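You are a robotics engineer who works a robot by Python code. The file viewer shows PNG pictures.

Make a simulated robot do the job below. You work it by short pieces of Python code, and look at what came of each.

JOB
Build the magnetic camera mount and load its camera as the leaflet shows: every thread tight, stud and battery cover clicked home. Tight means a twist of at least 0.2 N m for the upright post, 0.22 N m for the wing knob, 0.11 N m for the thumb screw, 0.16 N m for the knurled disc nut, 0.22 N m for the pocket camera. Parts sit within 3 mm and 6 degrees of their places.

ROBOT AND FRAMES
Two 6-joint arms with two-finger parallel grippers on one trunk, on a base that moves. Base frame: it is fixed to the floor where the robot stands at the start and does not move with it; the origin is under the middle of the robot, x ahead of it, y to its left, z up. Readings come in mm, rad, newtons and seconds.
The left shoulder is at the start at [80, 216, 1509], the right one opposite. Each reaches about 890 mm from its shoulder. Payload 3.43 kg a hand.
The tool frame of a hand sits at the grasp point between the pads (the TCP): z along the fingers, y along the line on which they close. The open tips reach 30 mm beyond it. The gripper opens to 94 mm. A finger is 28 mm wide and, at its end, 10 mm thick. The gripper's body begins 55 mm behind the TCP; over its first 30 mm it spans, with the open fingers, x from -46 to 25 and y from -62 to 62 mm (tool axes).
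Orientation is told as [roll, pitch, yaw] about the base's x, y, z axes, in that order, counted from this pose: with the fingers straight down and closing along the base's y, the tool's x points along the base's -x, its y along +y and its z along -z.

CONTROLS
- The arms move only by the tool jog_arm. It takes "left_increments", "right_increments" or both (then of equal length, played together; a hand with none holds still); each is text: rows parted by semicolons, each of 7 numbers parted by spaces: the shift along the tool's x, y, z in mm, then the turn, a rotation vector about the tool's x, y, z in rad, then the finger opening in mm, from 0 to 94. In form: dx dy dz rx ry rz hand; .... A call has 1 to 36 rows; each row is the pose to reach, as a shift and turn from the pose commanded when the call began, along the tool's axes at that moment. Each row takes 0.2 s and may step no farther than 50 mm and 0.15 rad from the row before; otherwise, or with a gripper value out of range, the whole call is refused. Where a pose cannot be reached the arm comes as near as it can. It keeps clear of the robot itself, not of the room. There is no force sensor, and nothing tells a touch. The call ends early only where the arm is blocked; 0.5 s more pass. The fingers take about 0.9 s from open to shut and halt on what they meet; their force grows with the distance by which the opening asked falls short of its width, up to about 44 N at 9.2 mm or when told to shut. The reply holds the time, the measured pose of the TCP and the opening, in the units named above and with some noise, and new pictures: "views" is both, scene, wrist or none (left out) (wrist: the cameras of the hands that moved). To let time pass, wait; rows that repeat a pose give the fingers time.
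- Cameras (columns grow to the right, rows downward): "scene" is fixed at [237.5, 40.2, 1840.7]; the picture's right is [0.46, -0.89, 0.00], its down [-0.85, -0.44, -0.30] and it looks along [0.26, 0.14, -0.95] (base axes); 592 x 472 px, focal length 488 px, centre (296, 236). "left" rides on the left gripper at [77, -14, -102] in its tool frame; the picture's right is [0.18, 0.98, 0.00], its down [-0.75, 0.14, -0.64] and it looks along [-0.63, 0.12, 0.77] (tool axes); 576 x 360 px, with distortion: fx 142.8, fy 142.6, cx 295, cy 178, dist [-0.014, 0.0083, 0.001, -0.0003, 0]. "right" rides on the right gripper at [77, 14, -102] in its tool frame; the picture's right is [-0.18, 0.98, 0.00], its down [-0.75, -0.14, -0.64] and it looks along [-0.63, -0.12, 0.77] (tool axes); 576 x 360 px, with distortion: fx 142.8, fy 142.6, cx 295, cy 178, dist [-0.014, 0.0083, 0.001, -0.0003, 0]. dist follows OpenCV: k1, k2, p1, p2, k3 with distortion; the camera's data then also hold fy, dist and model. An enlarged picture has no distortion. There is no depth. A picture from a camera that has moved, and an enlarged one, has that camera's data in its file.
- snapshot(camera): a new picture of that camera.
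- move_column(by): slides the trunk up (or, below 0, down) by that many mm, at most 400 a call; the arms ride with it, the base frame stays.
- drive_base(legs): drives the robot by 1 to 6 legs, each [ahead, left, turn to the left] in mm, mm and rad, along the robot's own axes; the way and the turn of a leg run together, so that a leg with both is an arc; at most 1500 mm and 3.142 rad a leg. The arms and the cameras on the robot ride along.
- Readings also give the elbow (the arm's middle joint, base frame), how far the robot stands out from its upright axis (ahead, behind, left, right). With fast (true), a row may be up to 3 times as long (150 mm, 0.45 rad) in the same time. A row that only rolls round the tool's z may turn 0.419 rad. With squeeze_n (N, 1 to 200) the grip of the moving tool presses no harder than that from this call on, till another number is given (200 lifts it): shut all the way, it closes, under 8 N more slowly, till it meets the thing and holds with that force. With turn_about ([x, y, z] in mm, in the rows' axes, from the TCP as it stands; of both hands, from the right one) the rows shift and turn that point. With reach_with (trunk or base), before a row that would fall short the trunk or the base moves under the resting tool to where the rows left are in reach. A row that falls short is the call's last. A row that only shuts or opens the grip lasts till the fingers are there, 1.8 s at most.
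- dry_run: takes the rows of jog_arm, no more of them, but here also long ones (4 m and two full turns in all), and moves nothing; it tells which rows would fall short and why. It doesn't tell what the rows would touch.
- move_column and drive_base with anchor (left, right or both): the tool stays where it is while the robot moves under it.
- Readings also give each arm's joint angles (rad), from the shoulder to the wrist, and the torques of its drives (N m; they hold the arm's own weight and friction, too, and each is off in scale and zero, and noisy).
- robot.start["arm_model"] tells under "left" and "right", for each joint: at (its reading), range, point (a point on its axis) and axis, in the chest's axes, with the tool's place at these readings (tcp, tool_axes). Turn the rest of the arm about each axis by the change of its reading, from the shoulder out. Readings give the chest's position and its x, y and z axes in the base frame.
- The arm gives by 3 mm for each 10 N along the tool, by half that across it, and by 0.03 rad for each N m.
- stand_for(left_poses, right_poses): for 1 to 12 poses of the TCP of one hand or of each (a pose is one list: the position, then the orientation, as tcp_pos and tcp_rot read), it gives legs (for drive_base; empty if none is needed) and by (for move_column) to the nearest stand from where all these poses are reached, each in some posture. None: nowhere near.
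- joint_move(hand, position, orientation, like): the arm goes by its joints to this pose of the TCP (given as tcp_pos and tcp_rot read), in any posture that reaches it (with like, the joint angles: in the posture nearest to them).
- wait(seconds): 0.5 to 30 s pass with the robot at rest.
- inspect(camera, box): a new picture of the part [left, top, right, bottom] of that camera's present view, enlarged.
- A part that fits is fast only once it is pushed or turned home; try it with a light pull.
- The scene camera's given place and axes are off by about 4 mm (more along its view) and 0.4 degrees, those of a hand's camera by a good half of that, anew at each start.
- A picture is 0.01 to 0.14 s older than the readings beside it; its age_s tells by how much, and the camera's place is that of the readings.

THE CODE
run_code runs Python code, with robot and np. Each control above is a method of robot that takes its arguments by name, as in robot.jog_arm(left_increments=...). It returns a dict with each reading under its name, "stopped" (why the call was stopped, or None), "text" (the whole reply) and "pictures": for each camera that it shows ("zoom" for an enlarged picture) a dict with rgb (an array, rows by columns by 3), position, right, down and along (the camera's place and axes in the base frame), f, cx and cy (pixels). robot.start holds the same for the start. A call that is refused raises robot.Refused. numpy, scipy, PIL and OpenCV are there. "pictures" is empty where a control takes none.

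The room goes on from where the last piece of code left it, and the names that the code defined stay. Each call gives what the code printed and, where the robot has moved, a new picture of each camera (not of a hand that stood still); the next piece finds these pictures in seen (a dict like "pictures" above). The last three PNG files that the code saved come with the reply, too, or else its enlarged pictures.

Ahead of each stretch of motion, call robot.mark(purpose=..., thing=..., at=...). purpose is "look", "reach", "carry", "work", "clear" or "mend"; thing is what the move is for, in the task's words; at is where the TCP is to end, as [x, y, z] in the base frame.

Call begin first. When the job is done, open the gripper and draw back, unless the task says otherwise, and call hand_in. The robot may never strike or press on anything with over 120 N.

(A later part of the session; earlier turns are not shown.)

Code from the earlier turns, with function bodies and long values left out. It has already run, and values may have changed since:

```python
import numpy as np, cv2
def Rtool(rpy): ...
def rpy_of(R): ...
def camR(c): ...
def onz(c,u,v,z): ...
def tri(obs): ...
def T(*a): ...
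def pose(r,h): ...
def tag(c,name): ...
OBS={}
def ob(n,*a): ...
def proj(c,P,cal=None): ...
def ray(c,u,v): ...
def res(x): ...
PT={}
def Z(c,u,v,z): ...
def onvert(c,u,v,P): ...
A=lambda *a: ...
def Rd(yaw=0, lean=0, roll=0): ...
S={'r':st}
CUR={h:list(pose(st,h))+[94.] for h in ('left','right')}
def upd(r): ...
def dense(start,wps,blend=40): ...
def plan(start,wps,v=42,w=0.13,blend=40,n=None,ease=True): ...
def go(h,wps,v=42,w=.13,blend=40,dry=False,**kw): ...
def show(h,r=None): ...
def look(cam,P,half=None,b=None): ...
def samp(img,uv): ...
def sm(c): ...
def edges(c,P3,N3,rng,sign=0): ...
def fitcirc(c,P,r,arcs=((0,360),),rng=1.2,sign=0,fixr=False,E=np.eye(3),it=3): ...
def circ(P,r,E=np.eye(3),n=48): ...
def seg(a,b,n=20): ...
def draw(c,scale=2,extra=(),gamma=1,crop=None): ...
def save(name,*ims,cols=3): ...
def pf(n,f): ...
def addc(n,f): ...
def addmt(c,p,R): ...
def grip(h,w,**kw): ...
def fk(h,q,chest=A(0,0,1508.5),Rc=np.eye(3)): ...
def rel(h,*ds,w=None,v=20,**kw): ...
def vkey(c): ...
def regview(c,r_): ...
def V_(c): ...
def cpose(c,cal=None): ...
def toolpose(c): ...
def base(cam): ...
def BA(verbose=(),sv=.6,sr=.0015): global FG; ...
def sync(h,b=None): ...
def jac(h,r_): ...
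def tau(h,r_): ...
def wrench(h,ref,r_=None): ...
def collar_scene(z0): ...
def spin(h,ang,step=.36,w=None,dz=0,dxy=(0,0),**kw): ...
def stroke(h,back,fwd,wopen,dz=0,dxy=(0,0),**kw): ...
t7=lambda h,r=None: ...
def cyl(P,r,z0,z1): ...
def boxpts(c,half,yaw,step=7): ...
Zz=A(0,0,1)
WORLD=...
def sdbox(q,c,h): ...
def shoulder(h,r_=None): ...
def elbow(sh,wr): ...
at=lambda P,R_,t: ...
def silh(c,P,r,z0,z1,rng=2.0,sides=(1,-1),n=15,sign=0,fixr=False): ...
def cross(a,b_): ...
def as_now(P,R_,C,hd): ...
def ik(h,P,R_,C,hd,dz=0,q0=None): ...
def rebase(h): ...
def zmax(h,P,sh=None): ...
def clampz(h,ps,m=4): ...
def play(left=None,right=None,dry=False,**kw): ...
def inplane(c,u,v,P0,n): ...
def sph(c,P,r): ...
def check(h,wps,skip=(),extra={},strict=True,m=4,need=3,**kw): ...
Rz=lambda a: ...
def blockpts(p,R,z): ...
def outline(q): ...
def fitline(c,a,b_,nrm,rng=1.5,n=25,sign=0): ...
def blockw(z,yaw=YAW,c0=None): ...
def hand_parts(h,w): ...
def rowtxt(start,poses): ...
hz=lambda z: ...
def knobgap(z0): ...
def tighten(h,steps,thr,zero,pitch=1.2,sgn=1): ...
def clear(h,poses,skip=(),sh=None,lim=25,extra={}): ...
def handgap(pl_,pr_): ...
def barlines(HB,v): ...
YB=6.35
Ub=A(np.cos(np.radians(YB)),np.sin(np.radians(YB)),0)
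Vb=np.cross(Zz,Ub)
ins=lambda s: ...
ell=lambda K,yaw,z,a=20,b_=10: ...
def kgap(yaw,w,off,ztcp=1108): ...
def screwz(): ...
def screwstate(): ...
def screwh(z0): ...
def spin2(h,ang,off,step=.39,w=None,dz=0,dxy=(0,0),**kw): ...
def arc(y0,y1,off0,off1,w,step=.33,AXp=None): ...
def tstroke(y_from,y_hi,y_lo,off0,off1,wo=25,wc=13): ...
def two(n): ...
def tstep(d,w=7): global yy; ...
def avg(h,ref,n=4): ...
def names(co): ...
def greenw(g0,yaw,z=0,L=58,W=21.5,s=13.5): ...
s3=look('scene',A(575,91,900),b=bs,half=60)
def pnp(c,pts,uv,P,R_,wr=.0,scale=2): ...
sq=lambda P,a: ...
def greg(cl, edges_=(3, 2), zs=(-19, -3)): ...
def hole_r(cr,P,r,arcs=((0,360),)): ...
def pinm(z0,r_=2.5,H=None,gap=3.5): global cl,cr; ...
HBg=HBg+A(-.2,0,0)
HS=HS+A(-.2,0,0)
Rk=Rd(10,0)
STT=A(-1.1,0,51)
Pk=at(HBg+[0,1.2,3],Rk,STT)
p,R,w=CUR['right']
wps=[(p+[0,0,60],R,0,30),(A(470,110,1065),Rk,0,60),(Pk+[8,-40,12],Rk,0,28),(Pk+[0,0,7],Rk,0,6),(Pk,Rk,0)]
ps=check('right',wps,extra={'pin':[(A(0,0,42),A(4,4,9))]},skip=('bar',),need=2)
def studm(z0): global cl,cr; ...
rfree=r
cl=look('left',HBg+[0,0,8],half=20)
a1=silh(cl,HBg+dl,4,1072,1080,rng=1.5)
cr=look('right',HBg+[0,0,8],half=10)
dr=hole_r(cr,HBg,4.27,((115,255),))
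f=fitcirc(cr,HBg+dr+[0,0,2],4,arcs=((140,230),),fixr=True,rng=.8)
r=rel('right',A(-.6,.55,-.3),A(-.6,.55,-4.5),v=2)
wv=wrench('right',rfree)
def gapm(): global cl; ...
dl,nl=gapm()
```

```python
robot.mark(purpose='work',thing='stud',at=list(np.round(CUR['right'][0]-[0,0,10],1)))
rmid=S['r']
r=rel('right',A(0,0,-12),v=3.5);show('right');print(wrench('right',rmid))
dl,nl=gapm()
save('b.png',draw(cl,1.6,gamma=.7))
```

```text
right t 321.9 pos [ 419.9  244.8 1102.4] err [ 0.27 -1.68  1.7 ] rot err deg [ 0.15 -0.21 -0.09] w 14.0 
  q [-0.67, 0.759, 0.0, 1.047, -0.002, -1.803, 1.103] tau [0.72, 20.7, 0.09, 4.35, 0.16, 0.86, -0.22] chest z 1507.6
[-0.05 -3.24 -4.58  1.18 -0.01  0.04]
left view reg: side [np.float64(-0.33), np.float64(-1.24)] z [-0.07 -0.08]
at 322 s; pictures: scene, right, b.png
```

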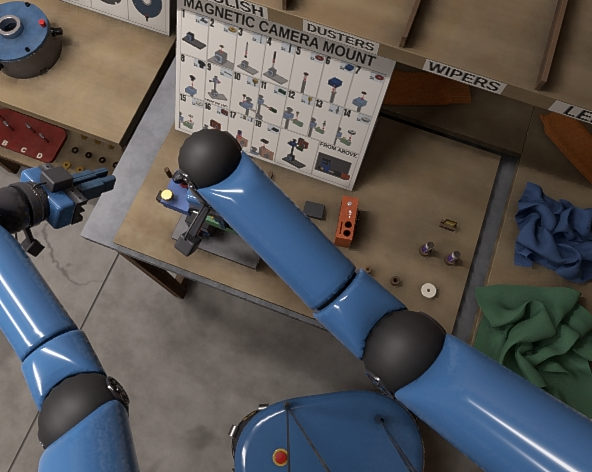

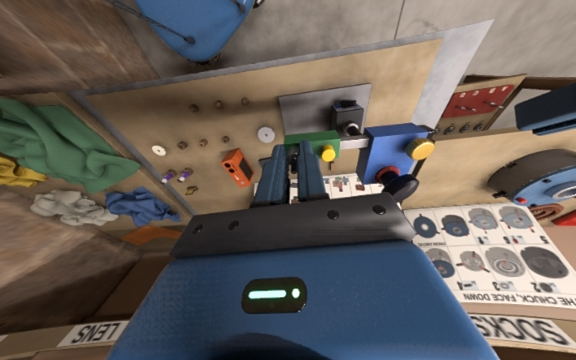

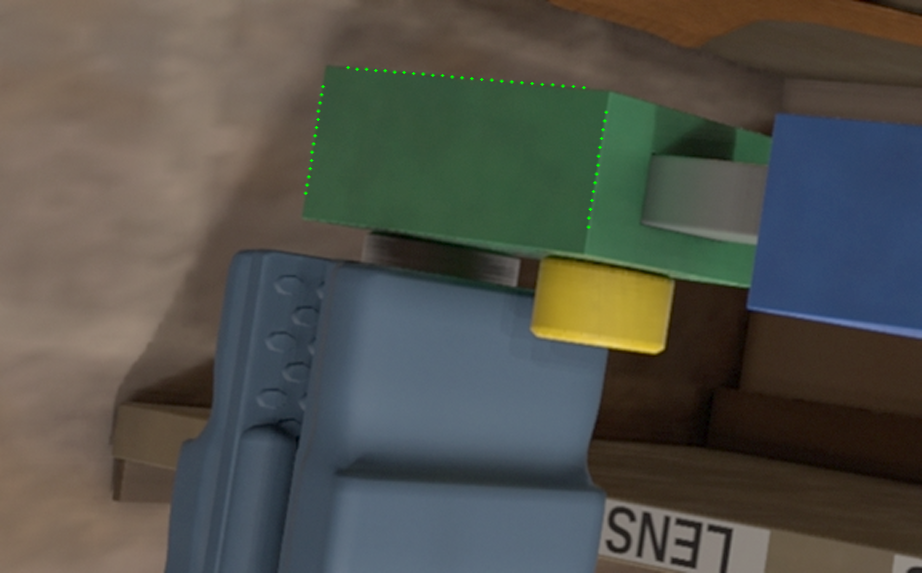

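```python
r=rel('right',A(0,0,-4.5),v=2.5);show('right');print(wrench('right',rmid))
dl,nl=gapm();i1=draw(cl,1.3,gamma=.7)
r=rel('right',A(0,0,9.5),v=3);show('right');print(wrench('right',rmid))
dl,nl=gapm();i2=draw(cl,1.3,gamma=.7)
save('c.png',i1,i2)
```

```text
right t 322.8 pos [ 419.8  244.6 1102. ] err [ 0.17 -1.88  5.8 ] rot err deg [ 0.39 -0.22  0.03] w 14.0 
  q [-0.668, 0.759, 0.0, 1.044, -0.002, -1.796, 1.103] tau [-0.46, 17.45, 0.12, 2.16, 0.15, 0.68, -0.12] chest z 1507.6
[ -1.64  -1.19 -10.41   0.6   -0.27  -0.06]
left view reg: side [np.float64(0.12), np.float64(-0.6)] z [ 0.26 -0.2 ]
right t 324.0 pos [ 420.1  245.  1103.8] err [ 0.47 -1.48 -1.9 ] rot err deg [-0.27 -0.11  0.2 ] w 14.0 
  q [-0.67, 0.761, 0.0, 1.047, -0.003, -1.812, 1.101] tau [0.34, 26.83, 0.13, 5.42, -0.11, 0.4, -0.15] chest z 1507.5
[ 1.8   5.45  2.77 -1.11  0.26 -0.03]
left view reg: side [np.float64(0.6), np.float64(-0.03)] z [ 0.72 -0.02]
at 324 s; pictures: scene, c.png
```

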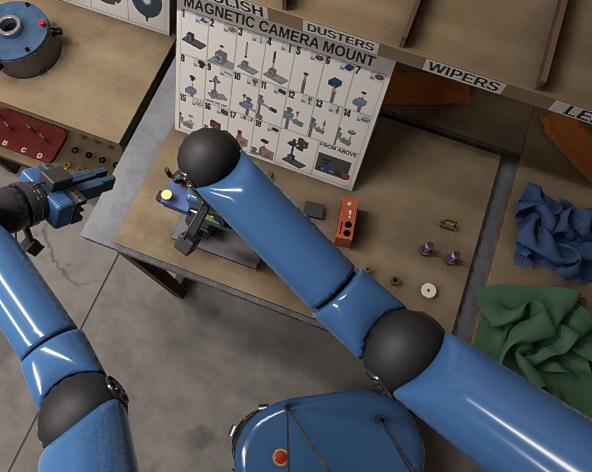

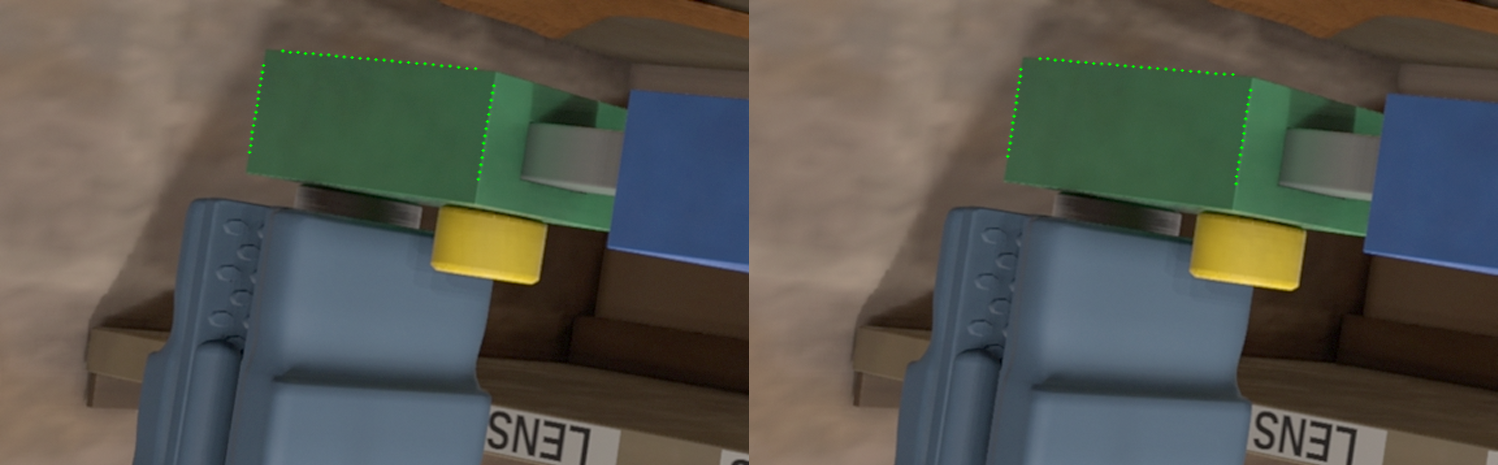

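```python
r=rel('right',A(0,0,2),v=2);show('right');print(wrench('right',rmid))
dl,nl=gapm();i2=draw(cl,1.6,gamma=.7)
save('d.png',i2)
```

```text
right t 324.7 pos [ 420.2  245.1 1104.1] err [ 0.57 -1.38 -3.6 ] rot err deg [-0.28 -0.05  0.2 ] w 14.0 
  q [-0.67, 0.761, 0.0, 1.049, -0.003, -1.815, 1.101] tau [-0.22, 30.09, 0.25, 6.57, 0.01, 0.13, -0.1] chest z 1508.2
[ 1.36  7.53  7.88 -1.75  0.38 -0.08]
left view reg: side [np.float64(0.76), np.float64(0.18)] z [1.02 0.01]
at 325 s; pictures: scene, d.png
```

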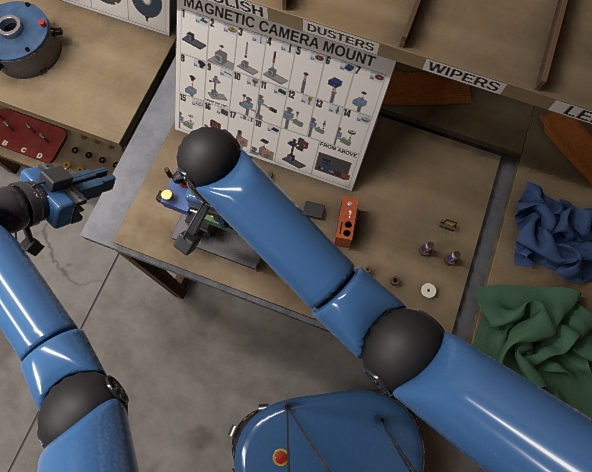

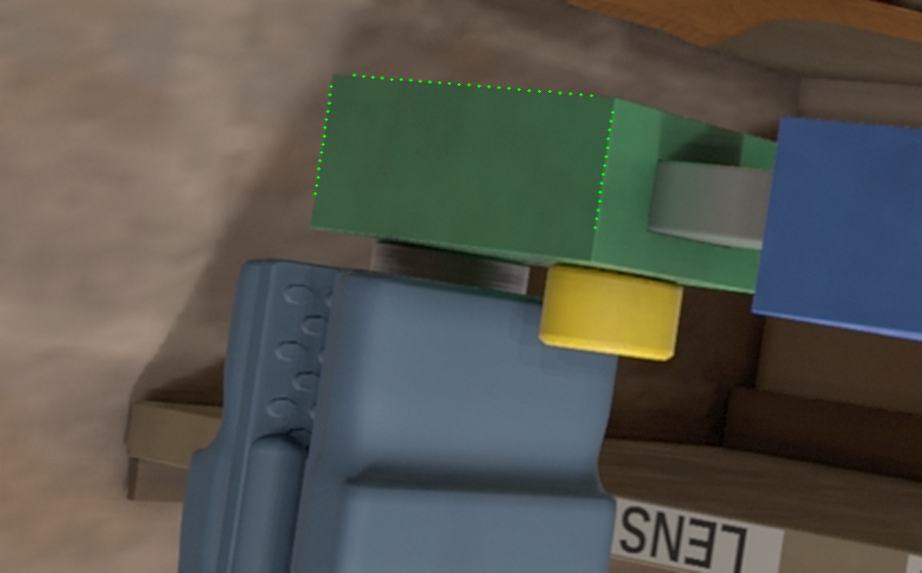

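```python
WORLD['studon']=np.r_[cyl(HBg,8,1067.4,1079.8),cyl(HBg,3,1080,1101.6)]
p,R,w=CUR['right']
Rp=Rd(130,0);Pd=A(490.1,173.2,886)
wps=[(p+[0,0,34],R,30,16),(A(470,190,1120),Rd(50,0),45,40),(Pd+[0,0,120],Rd(110,0),54,50),(Pd+[0,0,24],Rp,54)]
CURb=list(CUR['right']);CUR['right'][2]=24
ps=check('right',wps+[(Pd,Rp,54)],skip=('disc','bar'),need=2,strict=False,w=.14)
CUR['right']=CURb
print(S['r']['trunk travel left (down, up)'])
```

```text
clearance (65 rows): {('greenon', 'finger'): (14.6, 0), ('pinon', 'finger'): (3.7, 0), ('studon', 'finger'): (0.2, 12)}
right hand would fall short: row 18 (row 18: the arm is stretched; short by 10.0 mm and 0.0 rad; the last pose is in reach with the trunk moved by -100.0 mm; with reach_with the robot looks for a place from which the rows are in reach)
[-839.0, 1.0]
at 325 s; pictures: scene
```

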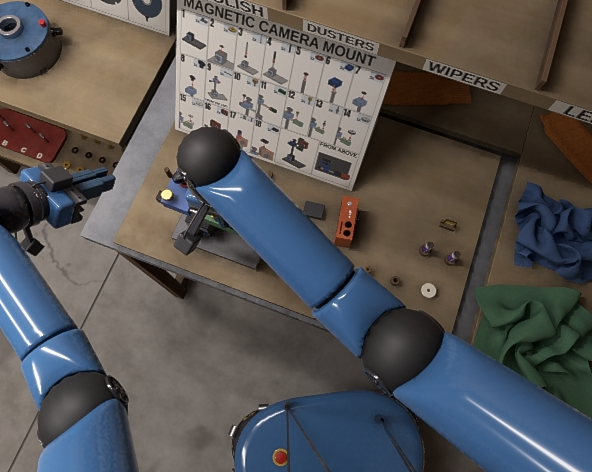

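```python
p,R,w=CUR['right']
robot.mark(purpose='clear',thing='stud',at=list(np.round(p+[0,0,32],1)))
r=play(right=[(p-[0,0,4],R,24)])
wps=[(p+[0,0,36],R,28,10),(A(470,232,1140),Rd(35,0),42,30),(A(490,178,1050),Rd(90,0),54,50),(Pd+[0,0,60],Rp,54)]
ps=check('right',wps,skip=('disc','bar'),need=2,w=.14)
robot.mark(purpose='reach',thing='knurled disc nut',at=list(np.round(Pd,1)))
r=play(right=ps);show('right')
r=upd(robot.move_column(by=-35,anchor='left'));rebase('left')
CUR['right'][0]=CUR['right'][0]-[0,0,35];show('right');show('left')
br=base('right');cr=look('right',A(490,173,858),half=30,b=br)
bs=base('scene');s1=look('scene',A(420,270,1075),b=bs)
fd=fitcirc(cr,PT['disc'],3,rng=2);pf('disc hole',fd)
save('a.png',draw(cr,1.5),draw(s1,1.2,outline(greenw(HS,YB,W=22,s=14))+outline(blockw(1071.3,YB))),cols=2)
```

```text
clearance (59 rows): {('greenon', 'finger'): (10.6, 0), ('pinon', 'finger'): (2.2, 0), ('studon', 'finger'): (2.5, 0)}
every row is in reach
right t 329.5 pos [489.9 171.7 946.8] err [-0.2 -1.5  0.8] rot err deg [ 0.07  0.36 -0.22] w 54.2 
  q [-0.504, 0.625, 0.0, 0.799, 0.005, -1.424, -1.154] tau [0.19, 20.87, 0.31, 4.66, -0.06, 0.19, -0.12] chest z 1507.5
right t 330.8 pos [489.1 171.8 911.8] err [-1.  -1.4  0.8] rot err deg [ 0.15  0.27 -0.34] w 54.2 
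  q [-0.504, 0.628, 0.0, 0.791, 0.005, -1.419, -1.15] tau [0.53, 22.13, 0.24, 4.54, -0.06, 0.34, -0.16] chest z 1473.9
left t 330.8 pos [ 374.4  490.6 1069.9] err [0. 0. 0.] rot err deg [0. 0. 0.] w 9.7 
  q [0.546, 0.578, 0.0, 1.141, 0.862, -1.553, -1.361] tau [-0.96, 16.41, 0.7, 7.21, 0.97, -0.07, 0.02] chest z 1473.9
disc hole [489.55 172.6  861.17] r 3.86 mad 0.034
at 331 s; pictures: scene, right, a.png
```

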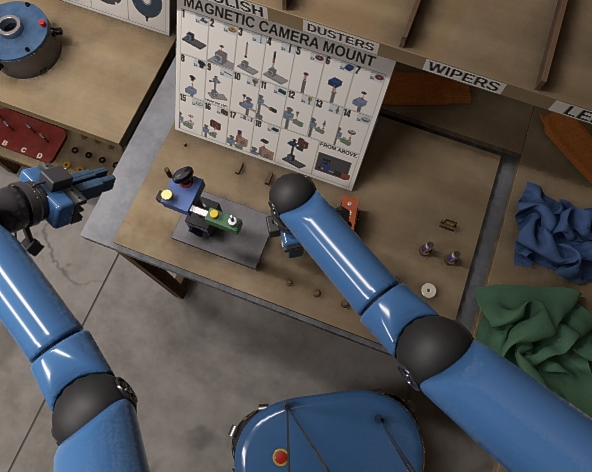

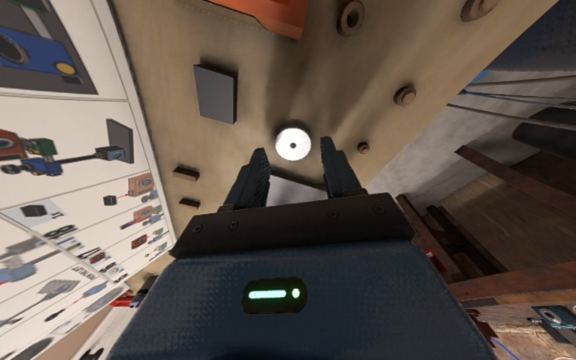

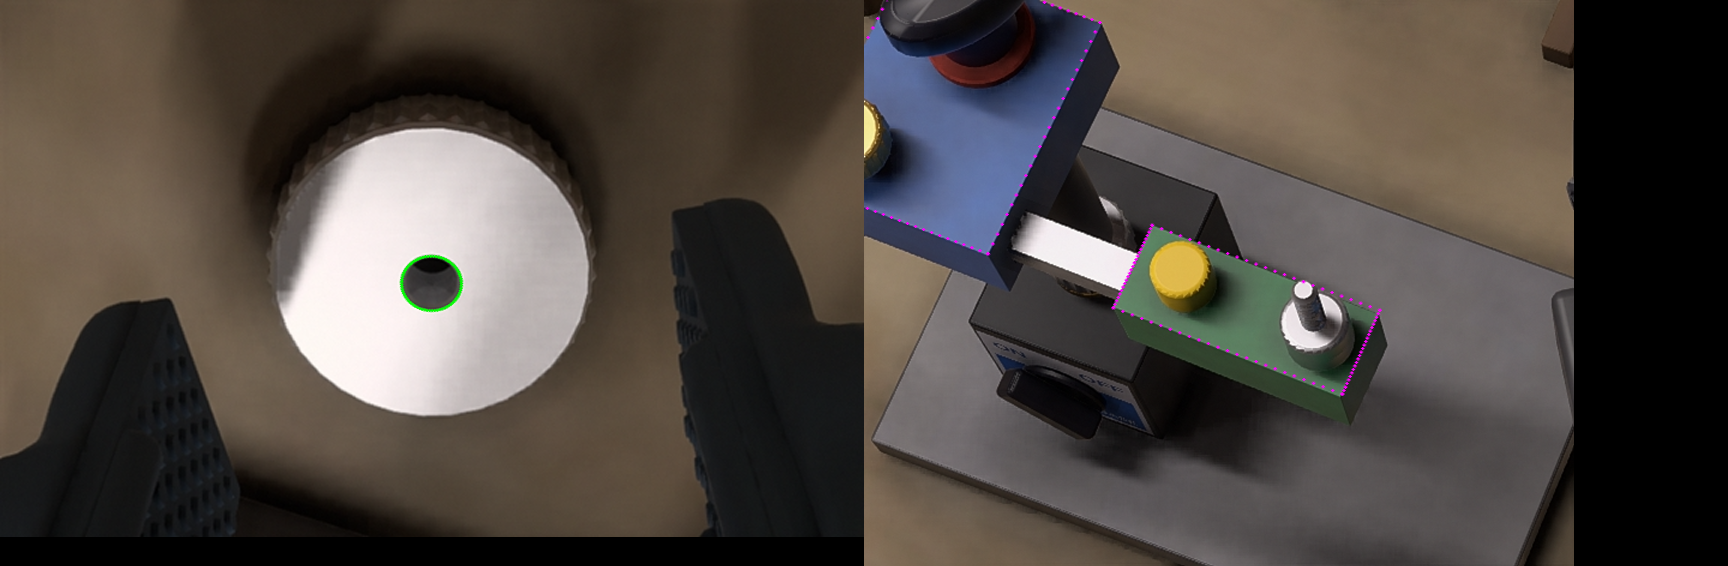

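```python
ft=fitcirc(cr,fd['P'],20.3,rng=1.2);pf('top',ft)
fs=fitcirc(s3,PT['disc'],20.3,arcs=((-120,-10),),rng=1.5,fixr=True);print(fs['P'])
print(PT['disc'],[ (k,len(v)) for k,v in OBS.items() if 'disc' in k] if isinstance(OBS,dict) else '')
o,_=cpose(cr);dd=(o-ft['P'])*[1,1,0];dd/=np.linalg.norm(dd);k=2/1.5
print('bottom edge',onvert(cr,432*k,94*k,ft['P']+dd*21),'top edge',onvert(cr,432*k,124*k,ft['P']+dd*21))
# ray from the scene camera through the known hole centre
sc=cpose(bs)[0];d1=PT['disc']-sc;d1/=np.linalg.norm(d1);d2=ft['P']-o;d2/=np.linalg.norm(d2)
t=np.linalg.lstsq(np.c_[d1,-d2],o-sc,rcond=None)[0];print(sc+t[0]*d1,o+t[1]*d2)
fst=fitcirc(s1,A(HBg[0],HBg[1],1101.2),2.4,rng=1.5);pf('stud top (scene)',fst)
cl=look('left',HBg+[0,0,15],half=20);dl,nl=greg(cl);print(silh(cl,HBg+dl,3,1083,1099,rng=1.5),silh(cl,HBg+dl,8,1070,1078,rng=1.5))
print('stud top z',fitline(cl,HBg+dl+34*Zz-1.5*nl,HBg+dl+34*Zz+1.5*nl,Zz,rng=2,n=6)+[1067.4+34,0],'collar top',fitline(cl,HBg+dl+12.4*Zz-6.5*nl,HBg+dl+12.4*Zz-4*nl,Zz,rng=2,n=6)+[1079.8,0],'pin top',fitline(cl,HS+dl+11.4*Zz-4*nl,HS+dl+11.4*Zz+4*nl,Zz,rng=2,n=6)+[1078.8,0])
save('b.png',draw(cl,2,gamma=.7))
```

```text
top [489.58 172.55 861.17] r 20.26 mad 0.026
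[490.41 173.25 861.17]
[490.11 173.16 861.17] [('disc', 3)]
bottom edge [499.64 154.11 851.87] top edge [499.57 154.08 861.74]
[490.02 173.12 861.51] [489.62 172.48 861.32]
stud top (scene) [ 421.36  245.02 1101.2 ] r 2.04 mad 0.026
left view reg: side [np.float64(0.03), np.float64(-0.51)] z [-0.06  0.4 ]
{'n': array([0.84, 0.54]), 'd': np.float64(486.45366078184514), 'off': -0.22, 'r': 2.85} {'n': array([0.84, 0.54]), 'd': np.float64(486.4852357868616), 'off': -0.19, 'r': 8.0}
stud top z [1102.67   -0.05] collar top [1081.76    0.  ] pin top [1081.04    0.04]
at 331 s; pictures: b.png
```

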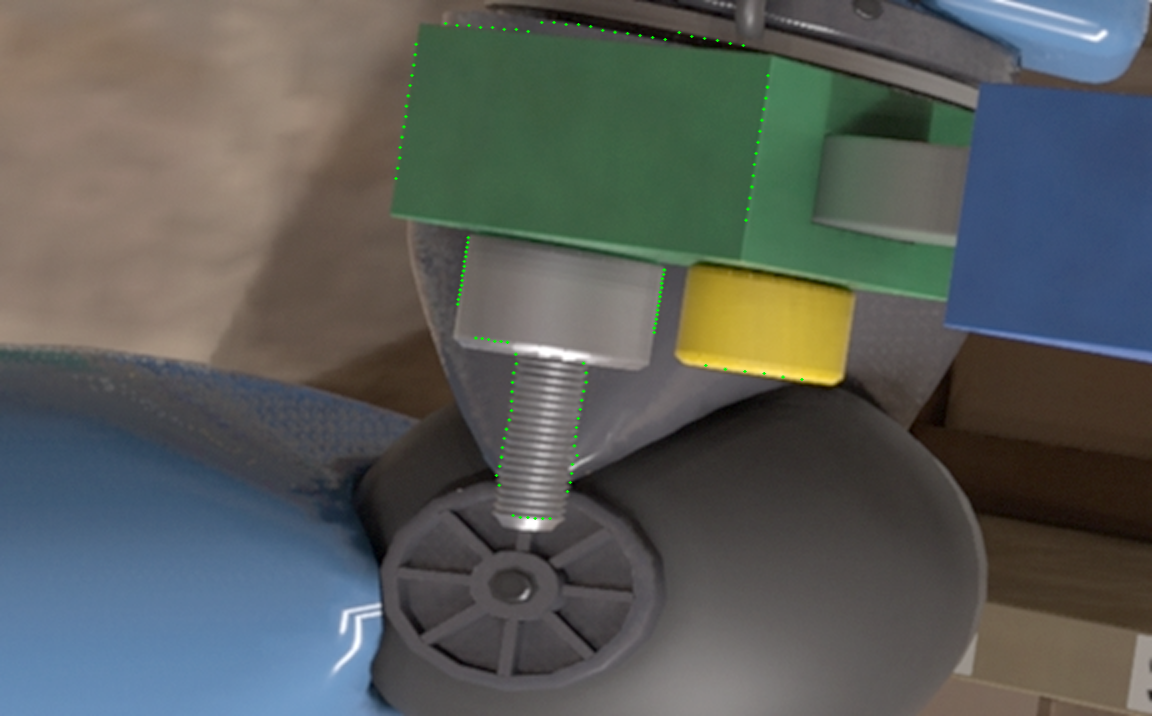

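```python
q=greenw(HS,YB,W=22,s=14)
print('green top far,near',onvert(cl,391,215,q[2]+dl)[2],onvert(cl,742,259,q[3]+dl)[2],'bottom',onvert(cl,419,23,q[2]+dl)[2],onvert(cl,771,56,q[3]+dl)[2])
print('collar top',onvert(cl,470,349,HBg+dl)[2],onvert(cl,635,369,HBg+dl)[2],'stud top',onvert(cl,528,531,HBg+dl)[2],'pin top',onvert(cl,690,367,HS+dl)[2],onvert(cl,828,386,HS+dl)[2])
```

```text
green top far,near 1068.737220900515 1068.6572540634575 bottom 1045.8707102505264 1046.2269086658503
collar top 1083.0976218920512 1082.8675620628799 stud top 1104.259198195531 pin top 1081.3345310353857 1081.3566969613366
at 331 s; pictures: none, as the robot has not moved
```

```python
Pd=A(490.3,173.4,884.8)
r=go('right',[(Pd+[0,0,12],Rp,52,5),(Pd,Rp,52)],v=14);rfree=r;show('right')
r=grip('right',0);show('right');print(wrench('right',rfree))
br=base('right');cr=look('right',A(489.6,172.5,858),half=26,b=br);tp,tR=toolpose(cr)
ft=fitcirc(cr,A(489.6,172.5,861.4),3.86,rng=1.5);pf('hole',ft);DT=(ft['P']-tp)@tR;print(DT)
save('c.png',draw(cr,1.5))
```

```text
right t 332.1 pos [490.5 172.8 886.4] err [ 0.2 -0.6  1.6] rot err deg [ 0.32 -0.11 -0.28] w 52.0 
  q [-0.508, 0.674, 0.0, 0.621, 0.0, -1.29, -1.147] tau [0.46, 21.46, 0.12, 4.7, -0.03, 0.2, -0.13] chest z 1473.9
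right t 333.4 pos [491.3 172.5 886.3] err [ 1.  -0.9  1.5] rot err deg [ 0.28 -0.07 -0.28] w 41.2 
  q [-0.508, 0.679, 0.0, 0.611, 0.0, -1.285, -1.148] tau [0.44, 21.73, 0.25, 4.86, -0.1, 0.22, -0.19] chest z 1473.9
[ 0.08 -0.    0.44 -0.01 -0.04  0.06]
hole [490.63 173.06 861.4 ] r 3.94 mad 0.033
[-0.69 -0.13 24.91]
at 333 s; pictures: scene, right, c.png
```

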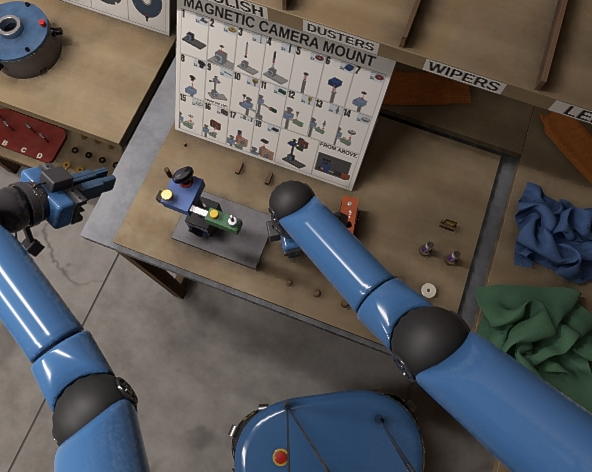

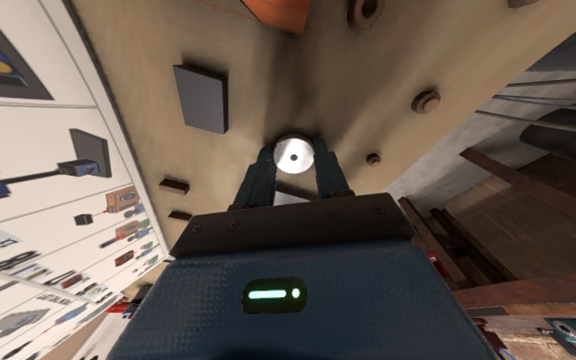

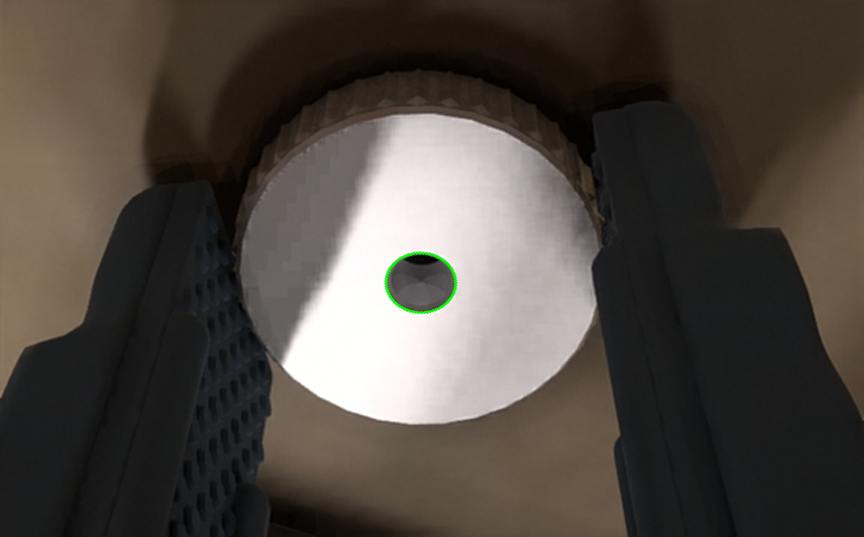

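```python
WORLD.pop('disc',None)
WORLD['studon']=np.r_[cyl(HBg,8,1067.4,1081.4),cyl(HBg,3,1082,1103)];WORLD['pinon']=cyl(HS,6.8,1067.4,1079.7)
SA=A(421.4,244.95,0);Rk=Rd(200,0);DB=A(-.7,0,34.9);Pk=at(SA+[0,1.2,1106],Rk,DB);print(Pk,zmax('right',Pk))
robot.mark(purpose='carry',thing='knurled disc nut',at=list(np.round(Pk-[0,0,20],1)))
p,R,w=CUR['right']
wps=[(p+[0,0,70],R,0,30),(A(492,225,1075),Rd(170,0),0,40),(A(478,243,1143),Rd(192,0),0,22),(Pk+[0,0,2],Rk,0,2),(Pk,Rk,0)]
ps=check('right',wps,extra={'disc':[(A(0,0,30),A(19,19,5))]},skip=('bar',),need=2,m=3)
r=play(right=ps);show('right');rfree=r
br=base('right');cr=look('right',SA+[0,15,1095],half=30,b=br);bl=base('left');cl=look('left',SA+[0,0,1090],half=25,b=bl)
save('d.png',draw(cr,1.6,[circ(HS+[0,0,12.3],6.5)]+outline(greenw(HS,YB,W=22,s=14))),draw(cl,1.6,gamma=.8),cols=2)
```

```text
[ 422.06  246.39 1140.9 ] 1153.5944840478353
clearance (47 rows): {('greenon', 'body'): (24.9, 17), ('studon', 'disc'): (2.9, 46), ('studon', 'finger'): (7.9, 46)}
every row is in reach
right t 336.5 pos [ 422.4  245.7 1141.9] err [ 0.34 -0.69  1.  ] rot err deg [ 0.22 -0.1  -0.37] w 41.2 
  q [-0.665, 0.812, 0.0, 1.176, 0.0, -1.984, -2.211] tau [0.89, 24.94, 0.44, 4.78, 0.07, 0.42, -0.11] chest z 1473.9
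at 336 s; pictures: scene, right, d.png
```

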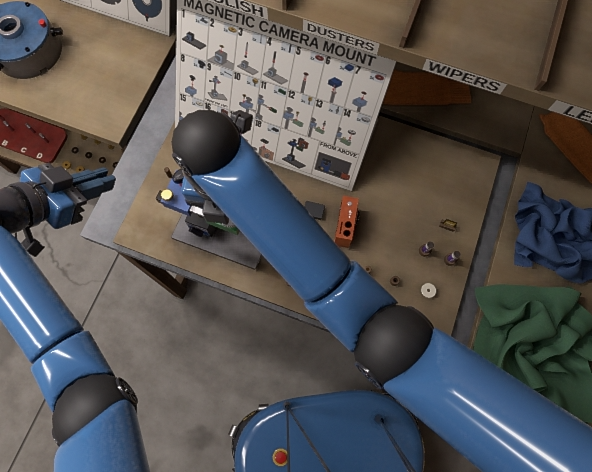

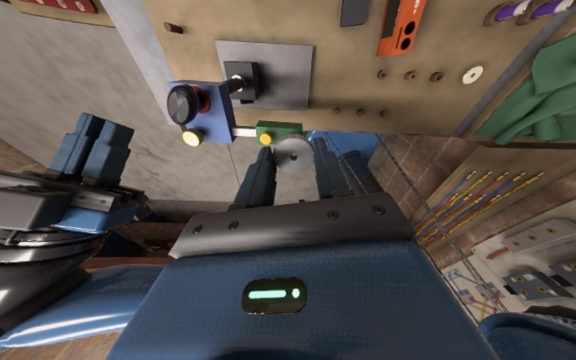

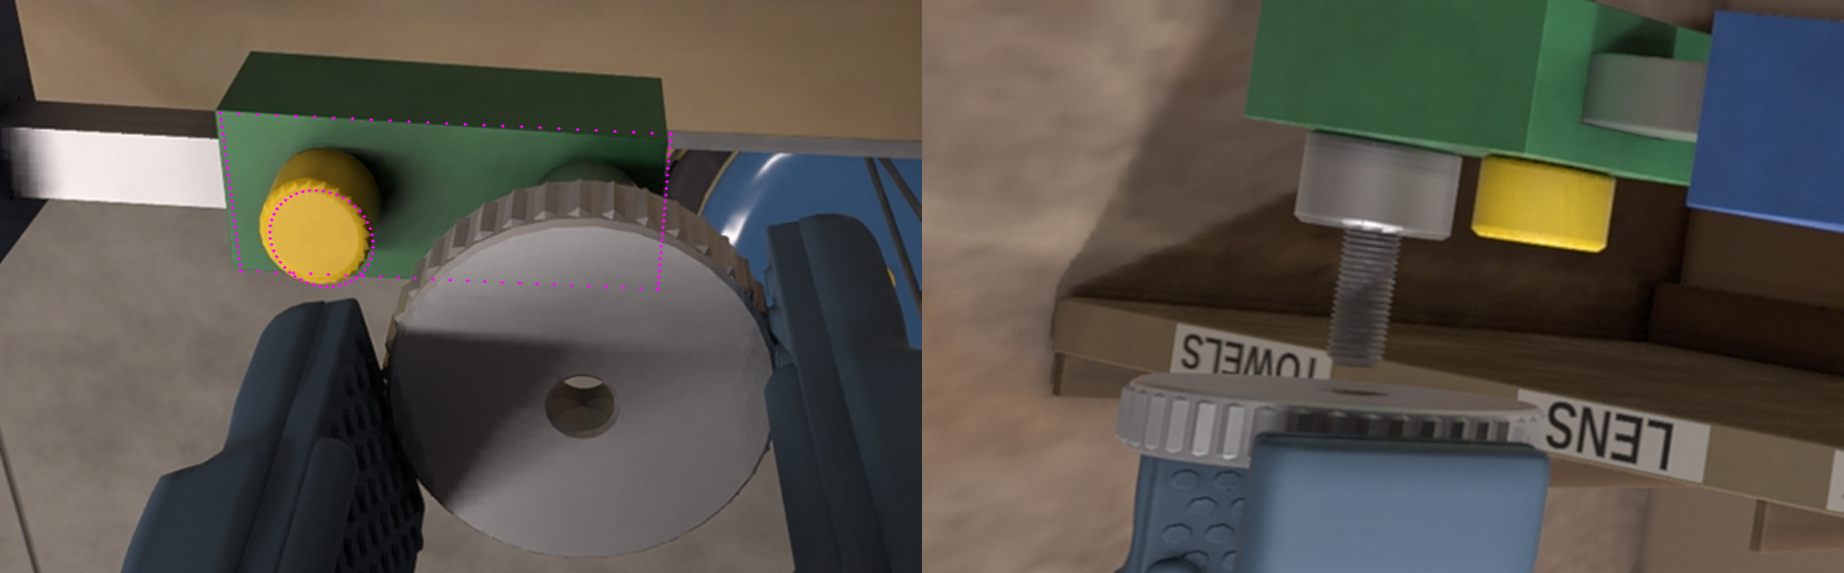

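```python
tp,tR=toolpose(cr);cr['ov']=[];cl['ov']=[]
q=greenw(HS,YB,W=22,s=14)
e1=fitline(cr,q[0]-2*Ub,q[3]+2*Ub,Vb);e2=fitline(cr,q[1]-1*Ub,q[1]-7*Ub,Vb,n=8);e3=fitline(cr,q[0]-3*Vb,q[1]+3*Vb,Ub);print(e1,e2,e3)
fh=fitcirc(cr,tp+tR@A(-.7,-.1,24.9),3.9,rng=1);print(fh['P'],(fh['P']-tp)@tR)
dr=Vb*(e1[0]+e2[0])/2+Ub*e3[0];print('disc - stud (right view)',fh['P'][:2]-SA[:2]-dr[:2])
st=silh(cl,SA,2.9,1085,1100,rng=2);hp=inplane(cl,(1358-922)/.8,391/.8,SA,np.r_[st['n'][1],-st['n'][0],0]);print(st,'disc hole along n',hp[:2]@st['n']-st['d'],'z',hp[2],'stud top',onvert(cl,(1355-922)/.8,366/.8,SA)[2])
save('a.png',draw(cr,1.3),draw(cl,1.3),cols=2)
```

```text
[0.81 0.11] [ 0.29 -0.07] [-0.26 -0.36]
[ 421.43  245.71 1116.92] [-0.74 -0.32 24.9 ]
disc - stud (right view) [0.34 0.24]
{'n': array([0.84, 0.55]), 'd': np.float64(486.1656955471451), 'off': -0.58, 'r': 2.85} disc hole along n 0.8397644806530593 z 1106.3424503129763 stud top 1102.5491472771755
at 336 s; pictures: a.png
```

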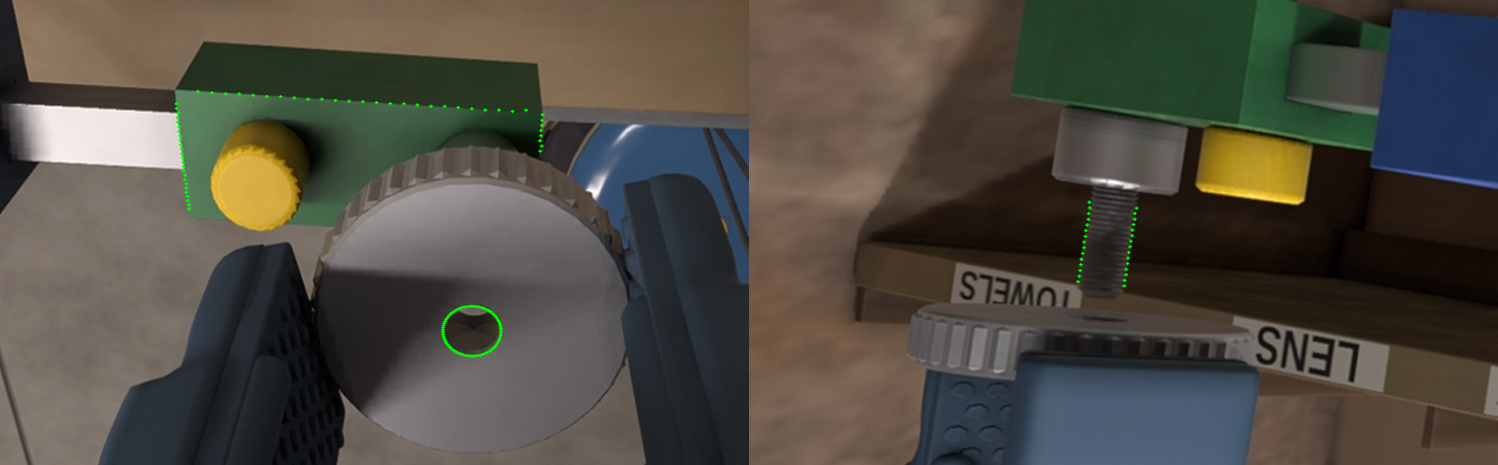

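```python
r=rel('right',A(-.5,-.35,-2),A(-.5,-.35,-8),v=3);show('right');wv=wrench('right',rfree);print(wv)
def discz():
    global cl
    cl=look('left',SA+[0,0,1085],half=25);return cl
for k in range(3):
    p,_=pose(r,'right')
    if p[2]-CUR['right'][0][2]>2.2 or wv[2]<-4.5: break
    r=rel('right',A(0,0,-4),v=3);show('right');wv=wrench('right',rfree);print(wv)
save('b.png',draw(discz(),1.6,gamma=.8))
```

```text
right t 337.7 pos [ 420.3  245.4 1134.2] err [-1.26 -0.64  1.3 ] rot err deg [ 0.22 -0.1   0.15] w 41.2 
  q [-0.665, 0.805, 0.0, 1.169, 0.002, -1.969, -2.218] tau [0.7, 25.07, 0.16, 4.78, -0.05, 0.39, -0.17] chest z 1473.9
[-0.14  0.26  0.2  -0.13 -0.17  0.06]
right t 338.6 pos [ 422.1  243.9 1129.6] err [ 0.54 -2.14  0.7 ] rot err deg [0.18 0.01 0.14] w 41.2 
  q [-0.665, 0.799, 0.0, 1.164, 0.002, -1.96, -2.218] tau [-0.35, 25.27, 0.46, 5.08, -0.18, 0.35, -0.16] chest z 1473.9
[-2.11 -0.23  0.9  -0.1  -0.68  0.05]
right t 339.6 pos [ 421.6  244.5 1126.8] err [ 0.04 -1.54  1.9 ] rot err deg [ 0.22 -0.1   0.15] w 41.2 
  q [-0.665, 0.796, 0.0, 1.161, 0.002, -1.951, -2.218] tau [0.9, 24.28, 0.43, 4.93, -0.01, 0.23, -0.15] chest z 1473.9
[-0.77 -2.82  0.03  0.37 -0.2   0.04]
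right t 340.7 pos [ 421.5  245.1 1122.6] err [-0.06 -0.94  1.7 ] rot err deg [ 0.22 -0.1   0.15] w 41.2 
  q [-0.665, 0.792, 0.0, 1.154, 0.002, -1.941, -2.218] tau [0.41, 23.58, 0.28, 4.63, -0.18, 0.3, -0.09] chest z 1473.9
[-1.65 -2.62 -1.2   0.35 -0.55 -0.02]
at 341 s; pictures: scene, right, b.png
```

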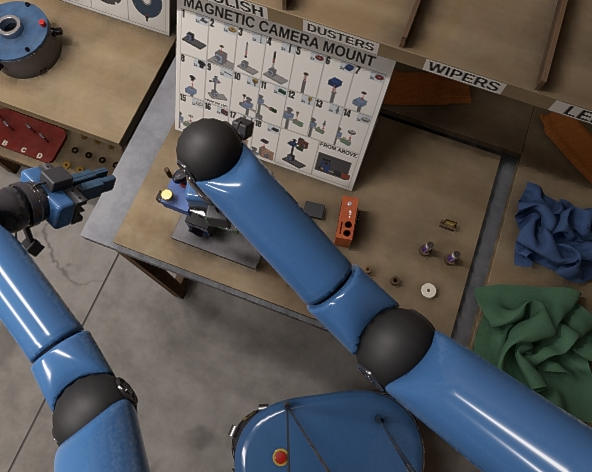

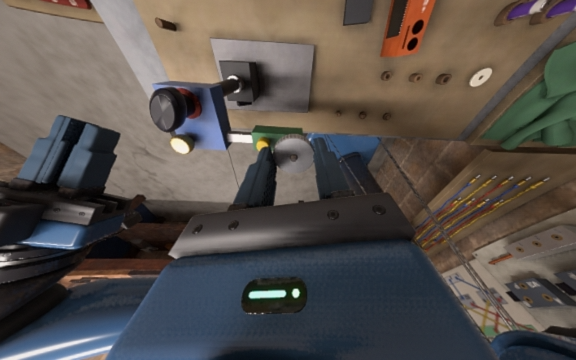

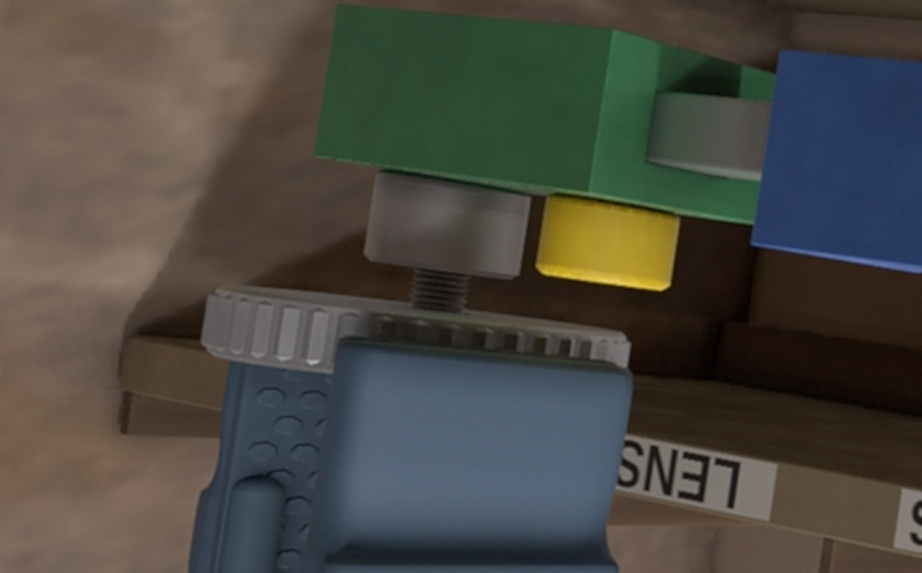

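```python
def dgap(zd):
    cl=discz();o,_=cpose(cl);d=(SA-o)*[1,1,0];d/=np.linalg.norm(d);n=A(-d[1],d[0],0)
    st=silh(cl,SA,8,1070,1079,rng=2.5);C=SA+st['off']*n
    a=fitline(cl,C+1081.4*Zz-6.8*n,C+1081.4*Zz-4*n,Zz,rng=1.8,n=6)[0]+1081.4
    b=fitline(cl,C+zd*Zz-18*n,C+zd*Zz-9.5*n,Zz,rng=1.8,n=10)[0]+zd
    print('collar %.2f disc bottom %.2f gap %.2f'%(a,b,b-a));return cl
r=rel('right',A(0,0,-3.2),v=2.5);show('right');wv=wrench('right',rfree);print(wv)
save('c.png',draw(dgap(1086),1.6,gamma=.8))
```

```text
right t 341.3 pos [ 422.3  244.4 1121.6] err [ 0.74 -1.64  3.9 ] rot err deg [ 0.51 -0.06  0.15] w 41.2 
  q [-0.665, 0.791, 0.0, 1.152, 0.0, -1.936, -2.217] tau [-0.36, 20.99, 0.06, 4.07, 0.24, 0.51, -0.09] chest z 1474.0
[-3.76 -5.04 -4.93  1.18 -0.61 -0.02]
collar 1081.97 disc bottom 1086.42 gap 4.45
at 341 s; pictures: scene, c.png
```

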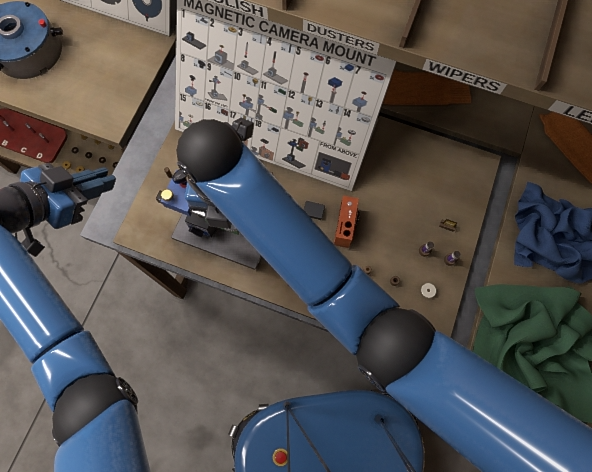

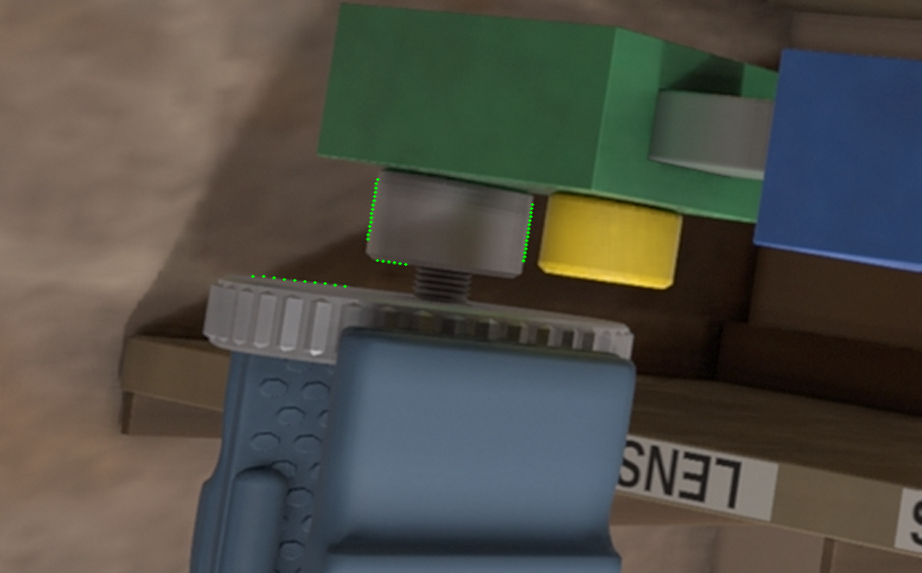

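```python
robot.mark(purpose='work',thing='knurled disc nut',at=[421.4,245,1116])
rA=S['r']
r=spin('right',290,step=.39,dz=0.0,dxy=(-.35,.3));show('right');print(wrench('right',rfree))
save('d.png',draw(dgap(1085.4),1.6,gamma=.8))
```

```text
right t 344.5 pos [ 420.8  244.3 1119.8] err [-0.41 -2.04  2.1 ] rot err deg [ 0.17  0.06 -0.07] w 41.2 
  q [-0.667, 0.792, 0.0, 1.145, 0.002, -1.934, 2.848] tau [1.08, 22.33, 0.19, 4.33, -0.07, 0.38, -0.06] chest z 1473.9
[-1.03 -4.24 -2.96  0.79 -0.32 -0.05]
collar 1081.70 disc bottom 1085.12 gap 3.42
at 344 s; pictures: scene, right, d.png
```

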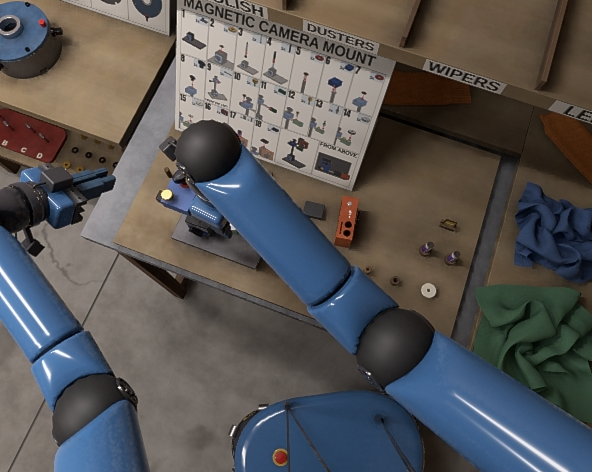

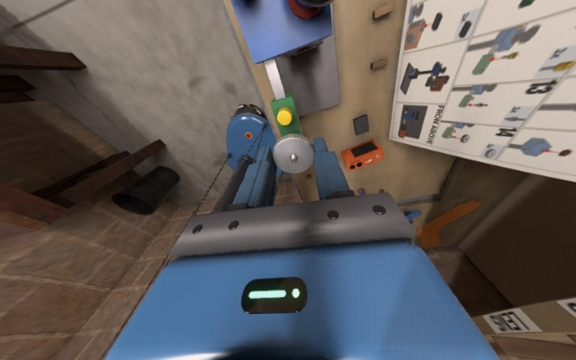

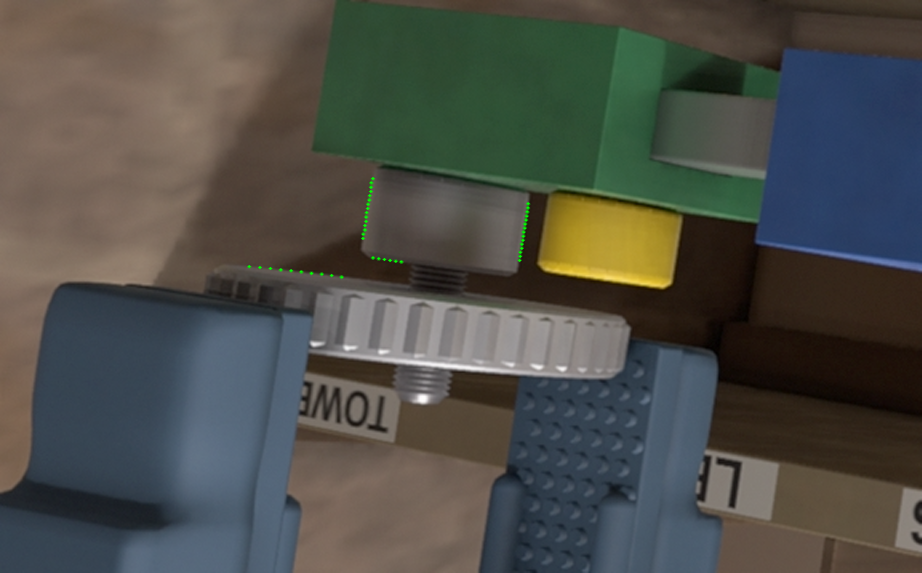

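```python
r=stroke('right',330,330,50,dz=1.0,dxy=(.1,.1));show('right');c1=dgap(1084.2)
if r['right_joint torques'][6]<.05:
    r=stroke('right',330,330,50,dz=1.1);show('right');c1=dgap(1083.1)
if r['right_joint torques'][6]<.05:
    r=stroke('right',330,330,50,dz=1.1);show('right');c1=dgap(1082.2)
save('a.png',draw(c1,1.6,gamma=.8))
```

```text
tau7 before/after -0.14 -0.09 w 41.3 wrench [ 0.2   0.68  0.54 -0.26 -0.09 -0.05]
right t 353.6 pos [ 421.4  245.1 1119.4] err [ 0.09 -1.34  2.7 ] rot err deg [ 0.23 -0.   -0.13] w 41.3 
  q [-0.665, 0.791, 0.0, 1.143, 0.002, -1.93, 2.847] tau [0.76, 24.21, 0.55, 4.45, -0.24, 0.4, -0.09] chest z 1473.9
collar 1081.97 disc bottom 1084.25 gap 2.28
tau7 before/after -0.15 -0.06 w 40.8 wrench [-0.83 -0.07 -0.53  0.15 -0.25 -0.09]
right t 362.6 pos [ 421.2  246.5 1116.4] err [-0.11  0.06  0.8 ] rot err deg [-0.06 -0.17 -0.01] w 40.8 
  q [-0.668, 0.794, 0.0, 1.133, -0.003, -1.927, 2.848] tau [0.32, 25.39, 0.48, 5.08, -0.22, 0.55, -0.06] chest z 1473.9
collar 1083.21 disc bottom 1083.43 gap 0.22
tau7 before/after -0.15 -0.06 w 41.0 wrench [ 1.25  3.61  0.54 -0.64  0.23 -0.09]
right t 372.1 pos [ 420.3  244.9 1115.5] err [-1.01 -1.54  1.  ] rot err deg [ 0.11 -0.17 -0.07] w 41.0 
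  q [-0.668, 0.787, 0.0, 1.143, -0.003, -1.927, 2.85] tau [0.7, 25.99, 0.59, 4.78, -0.02, 0.33, -0.06] chest z 1473.9
collar 1083.52 disc bottom 1082.30 gap -1.22
at 372 s; pictures: scene, right, a.png
```

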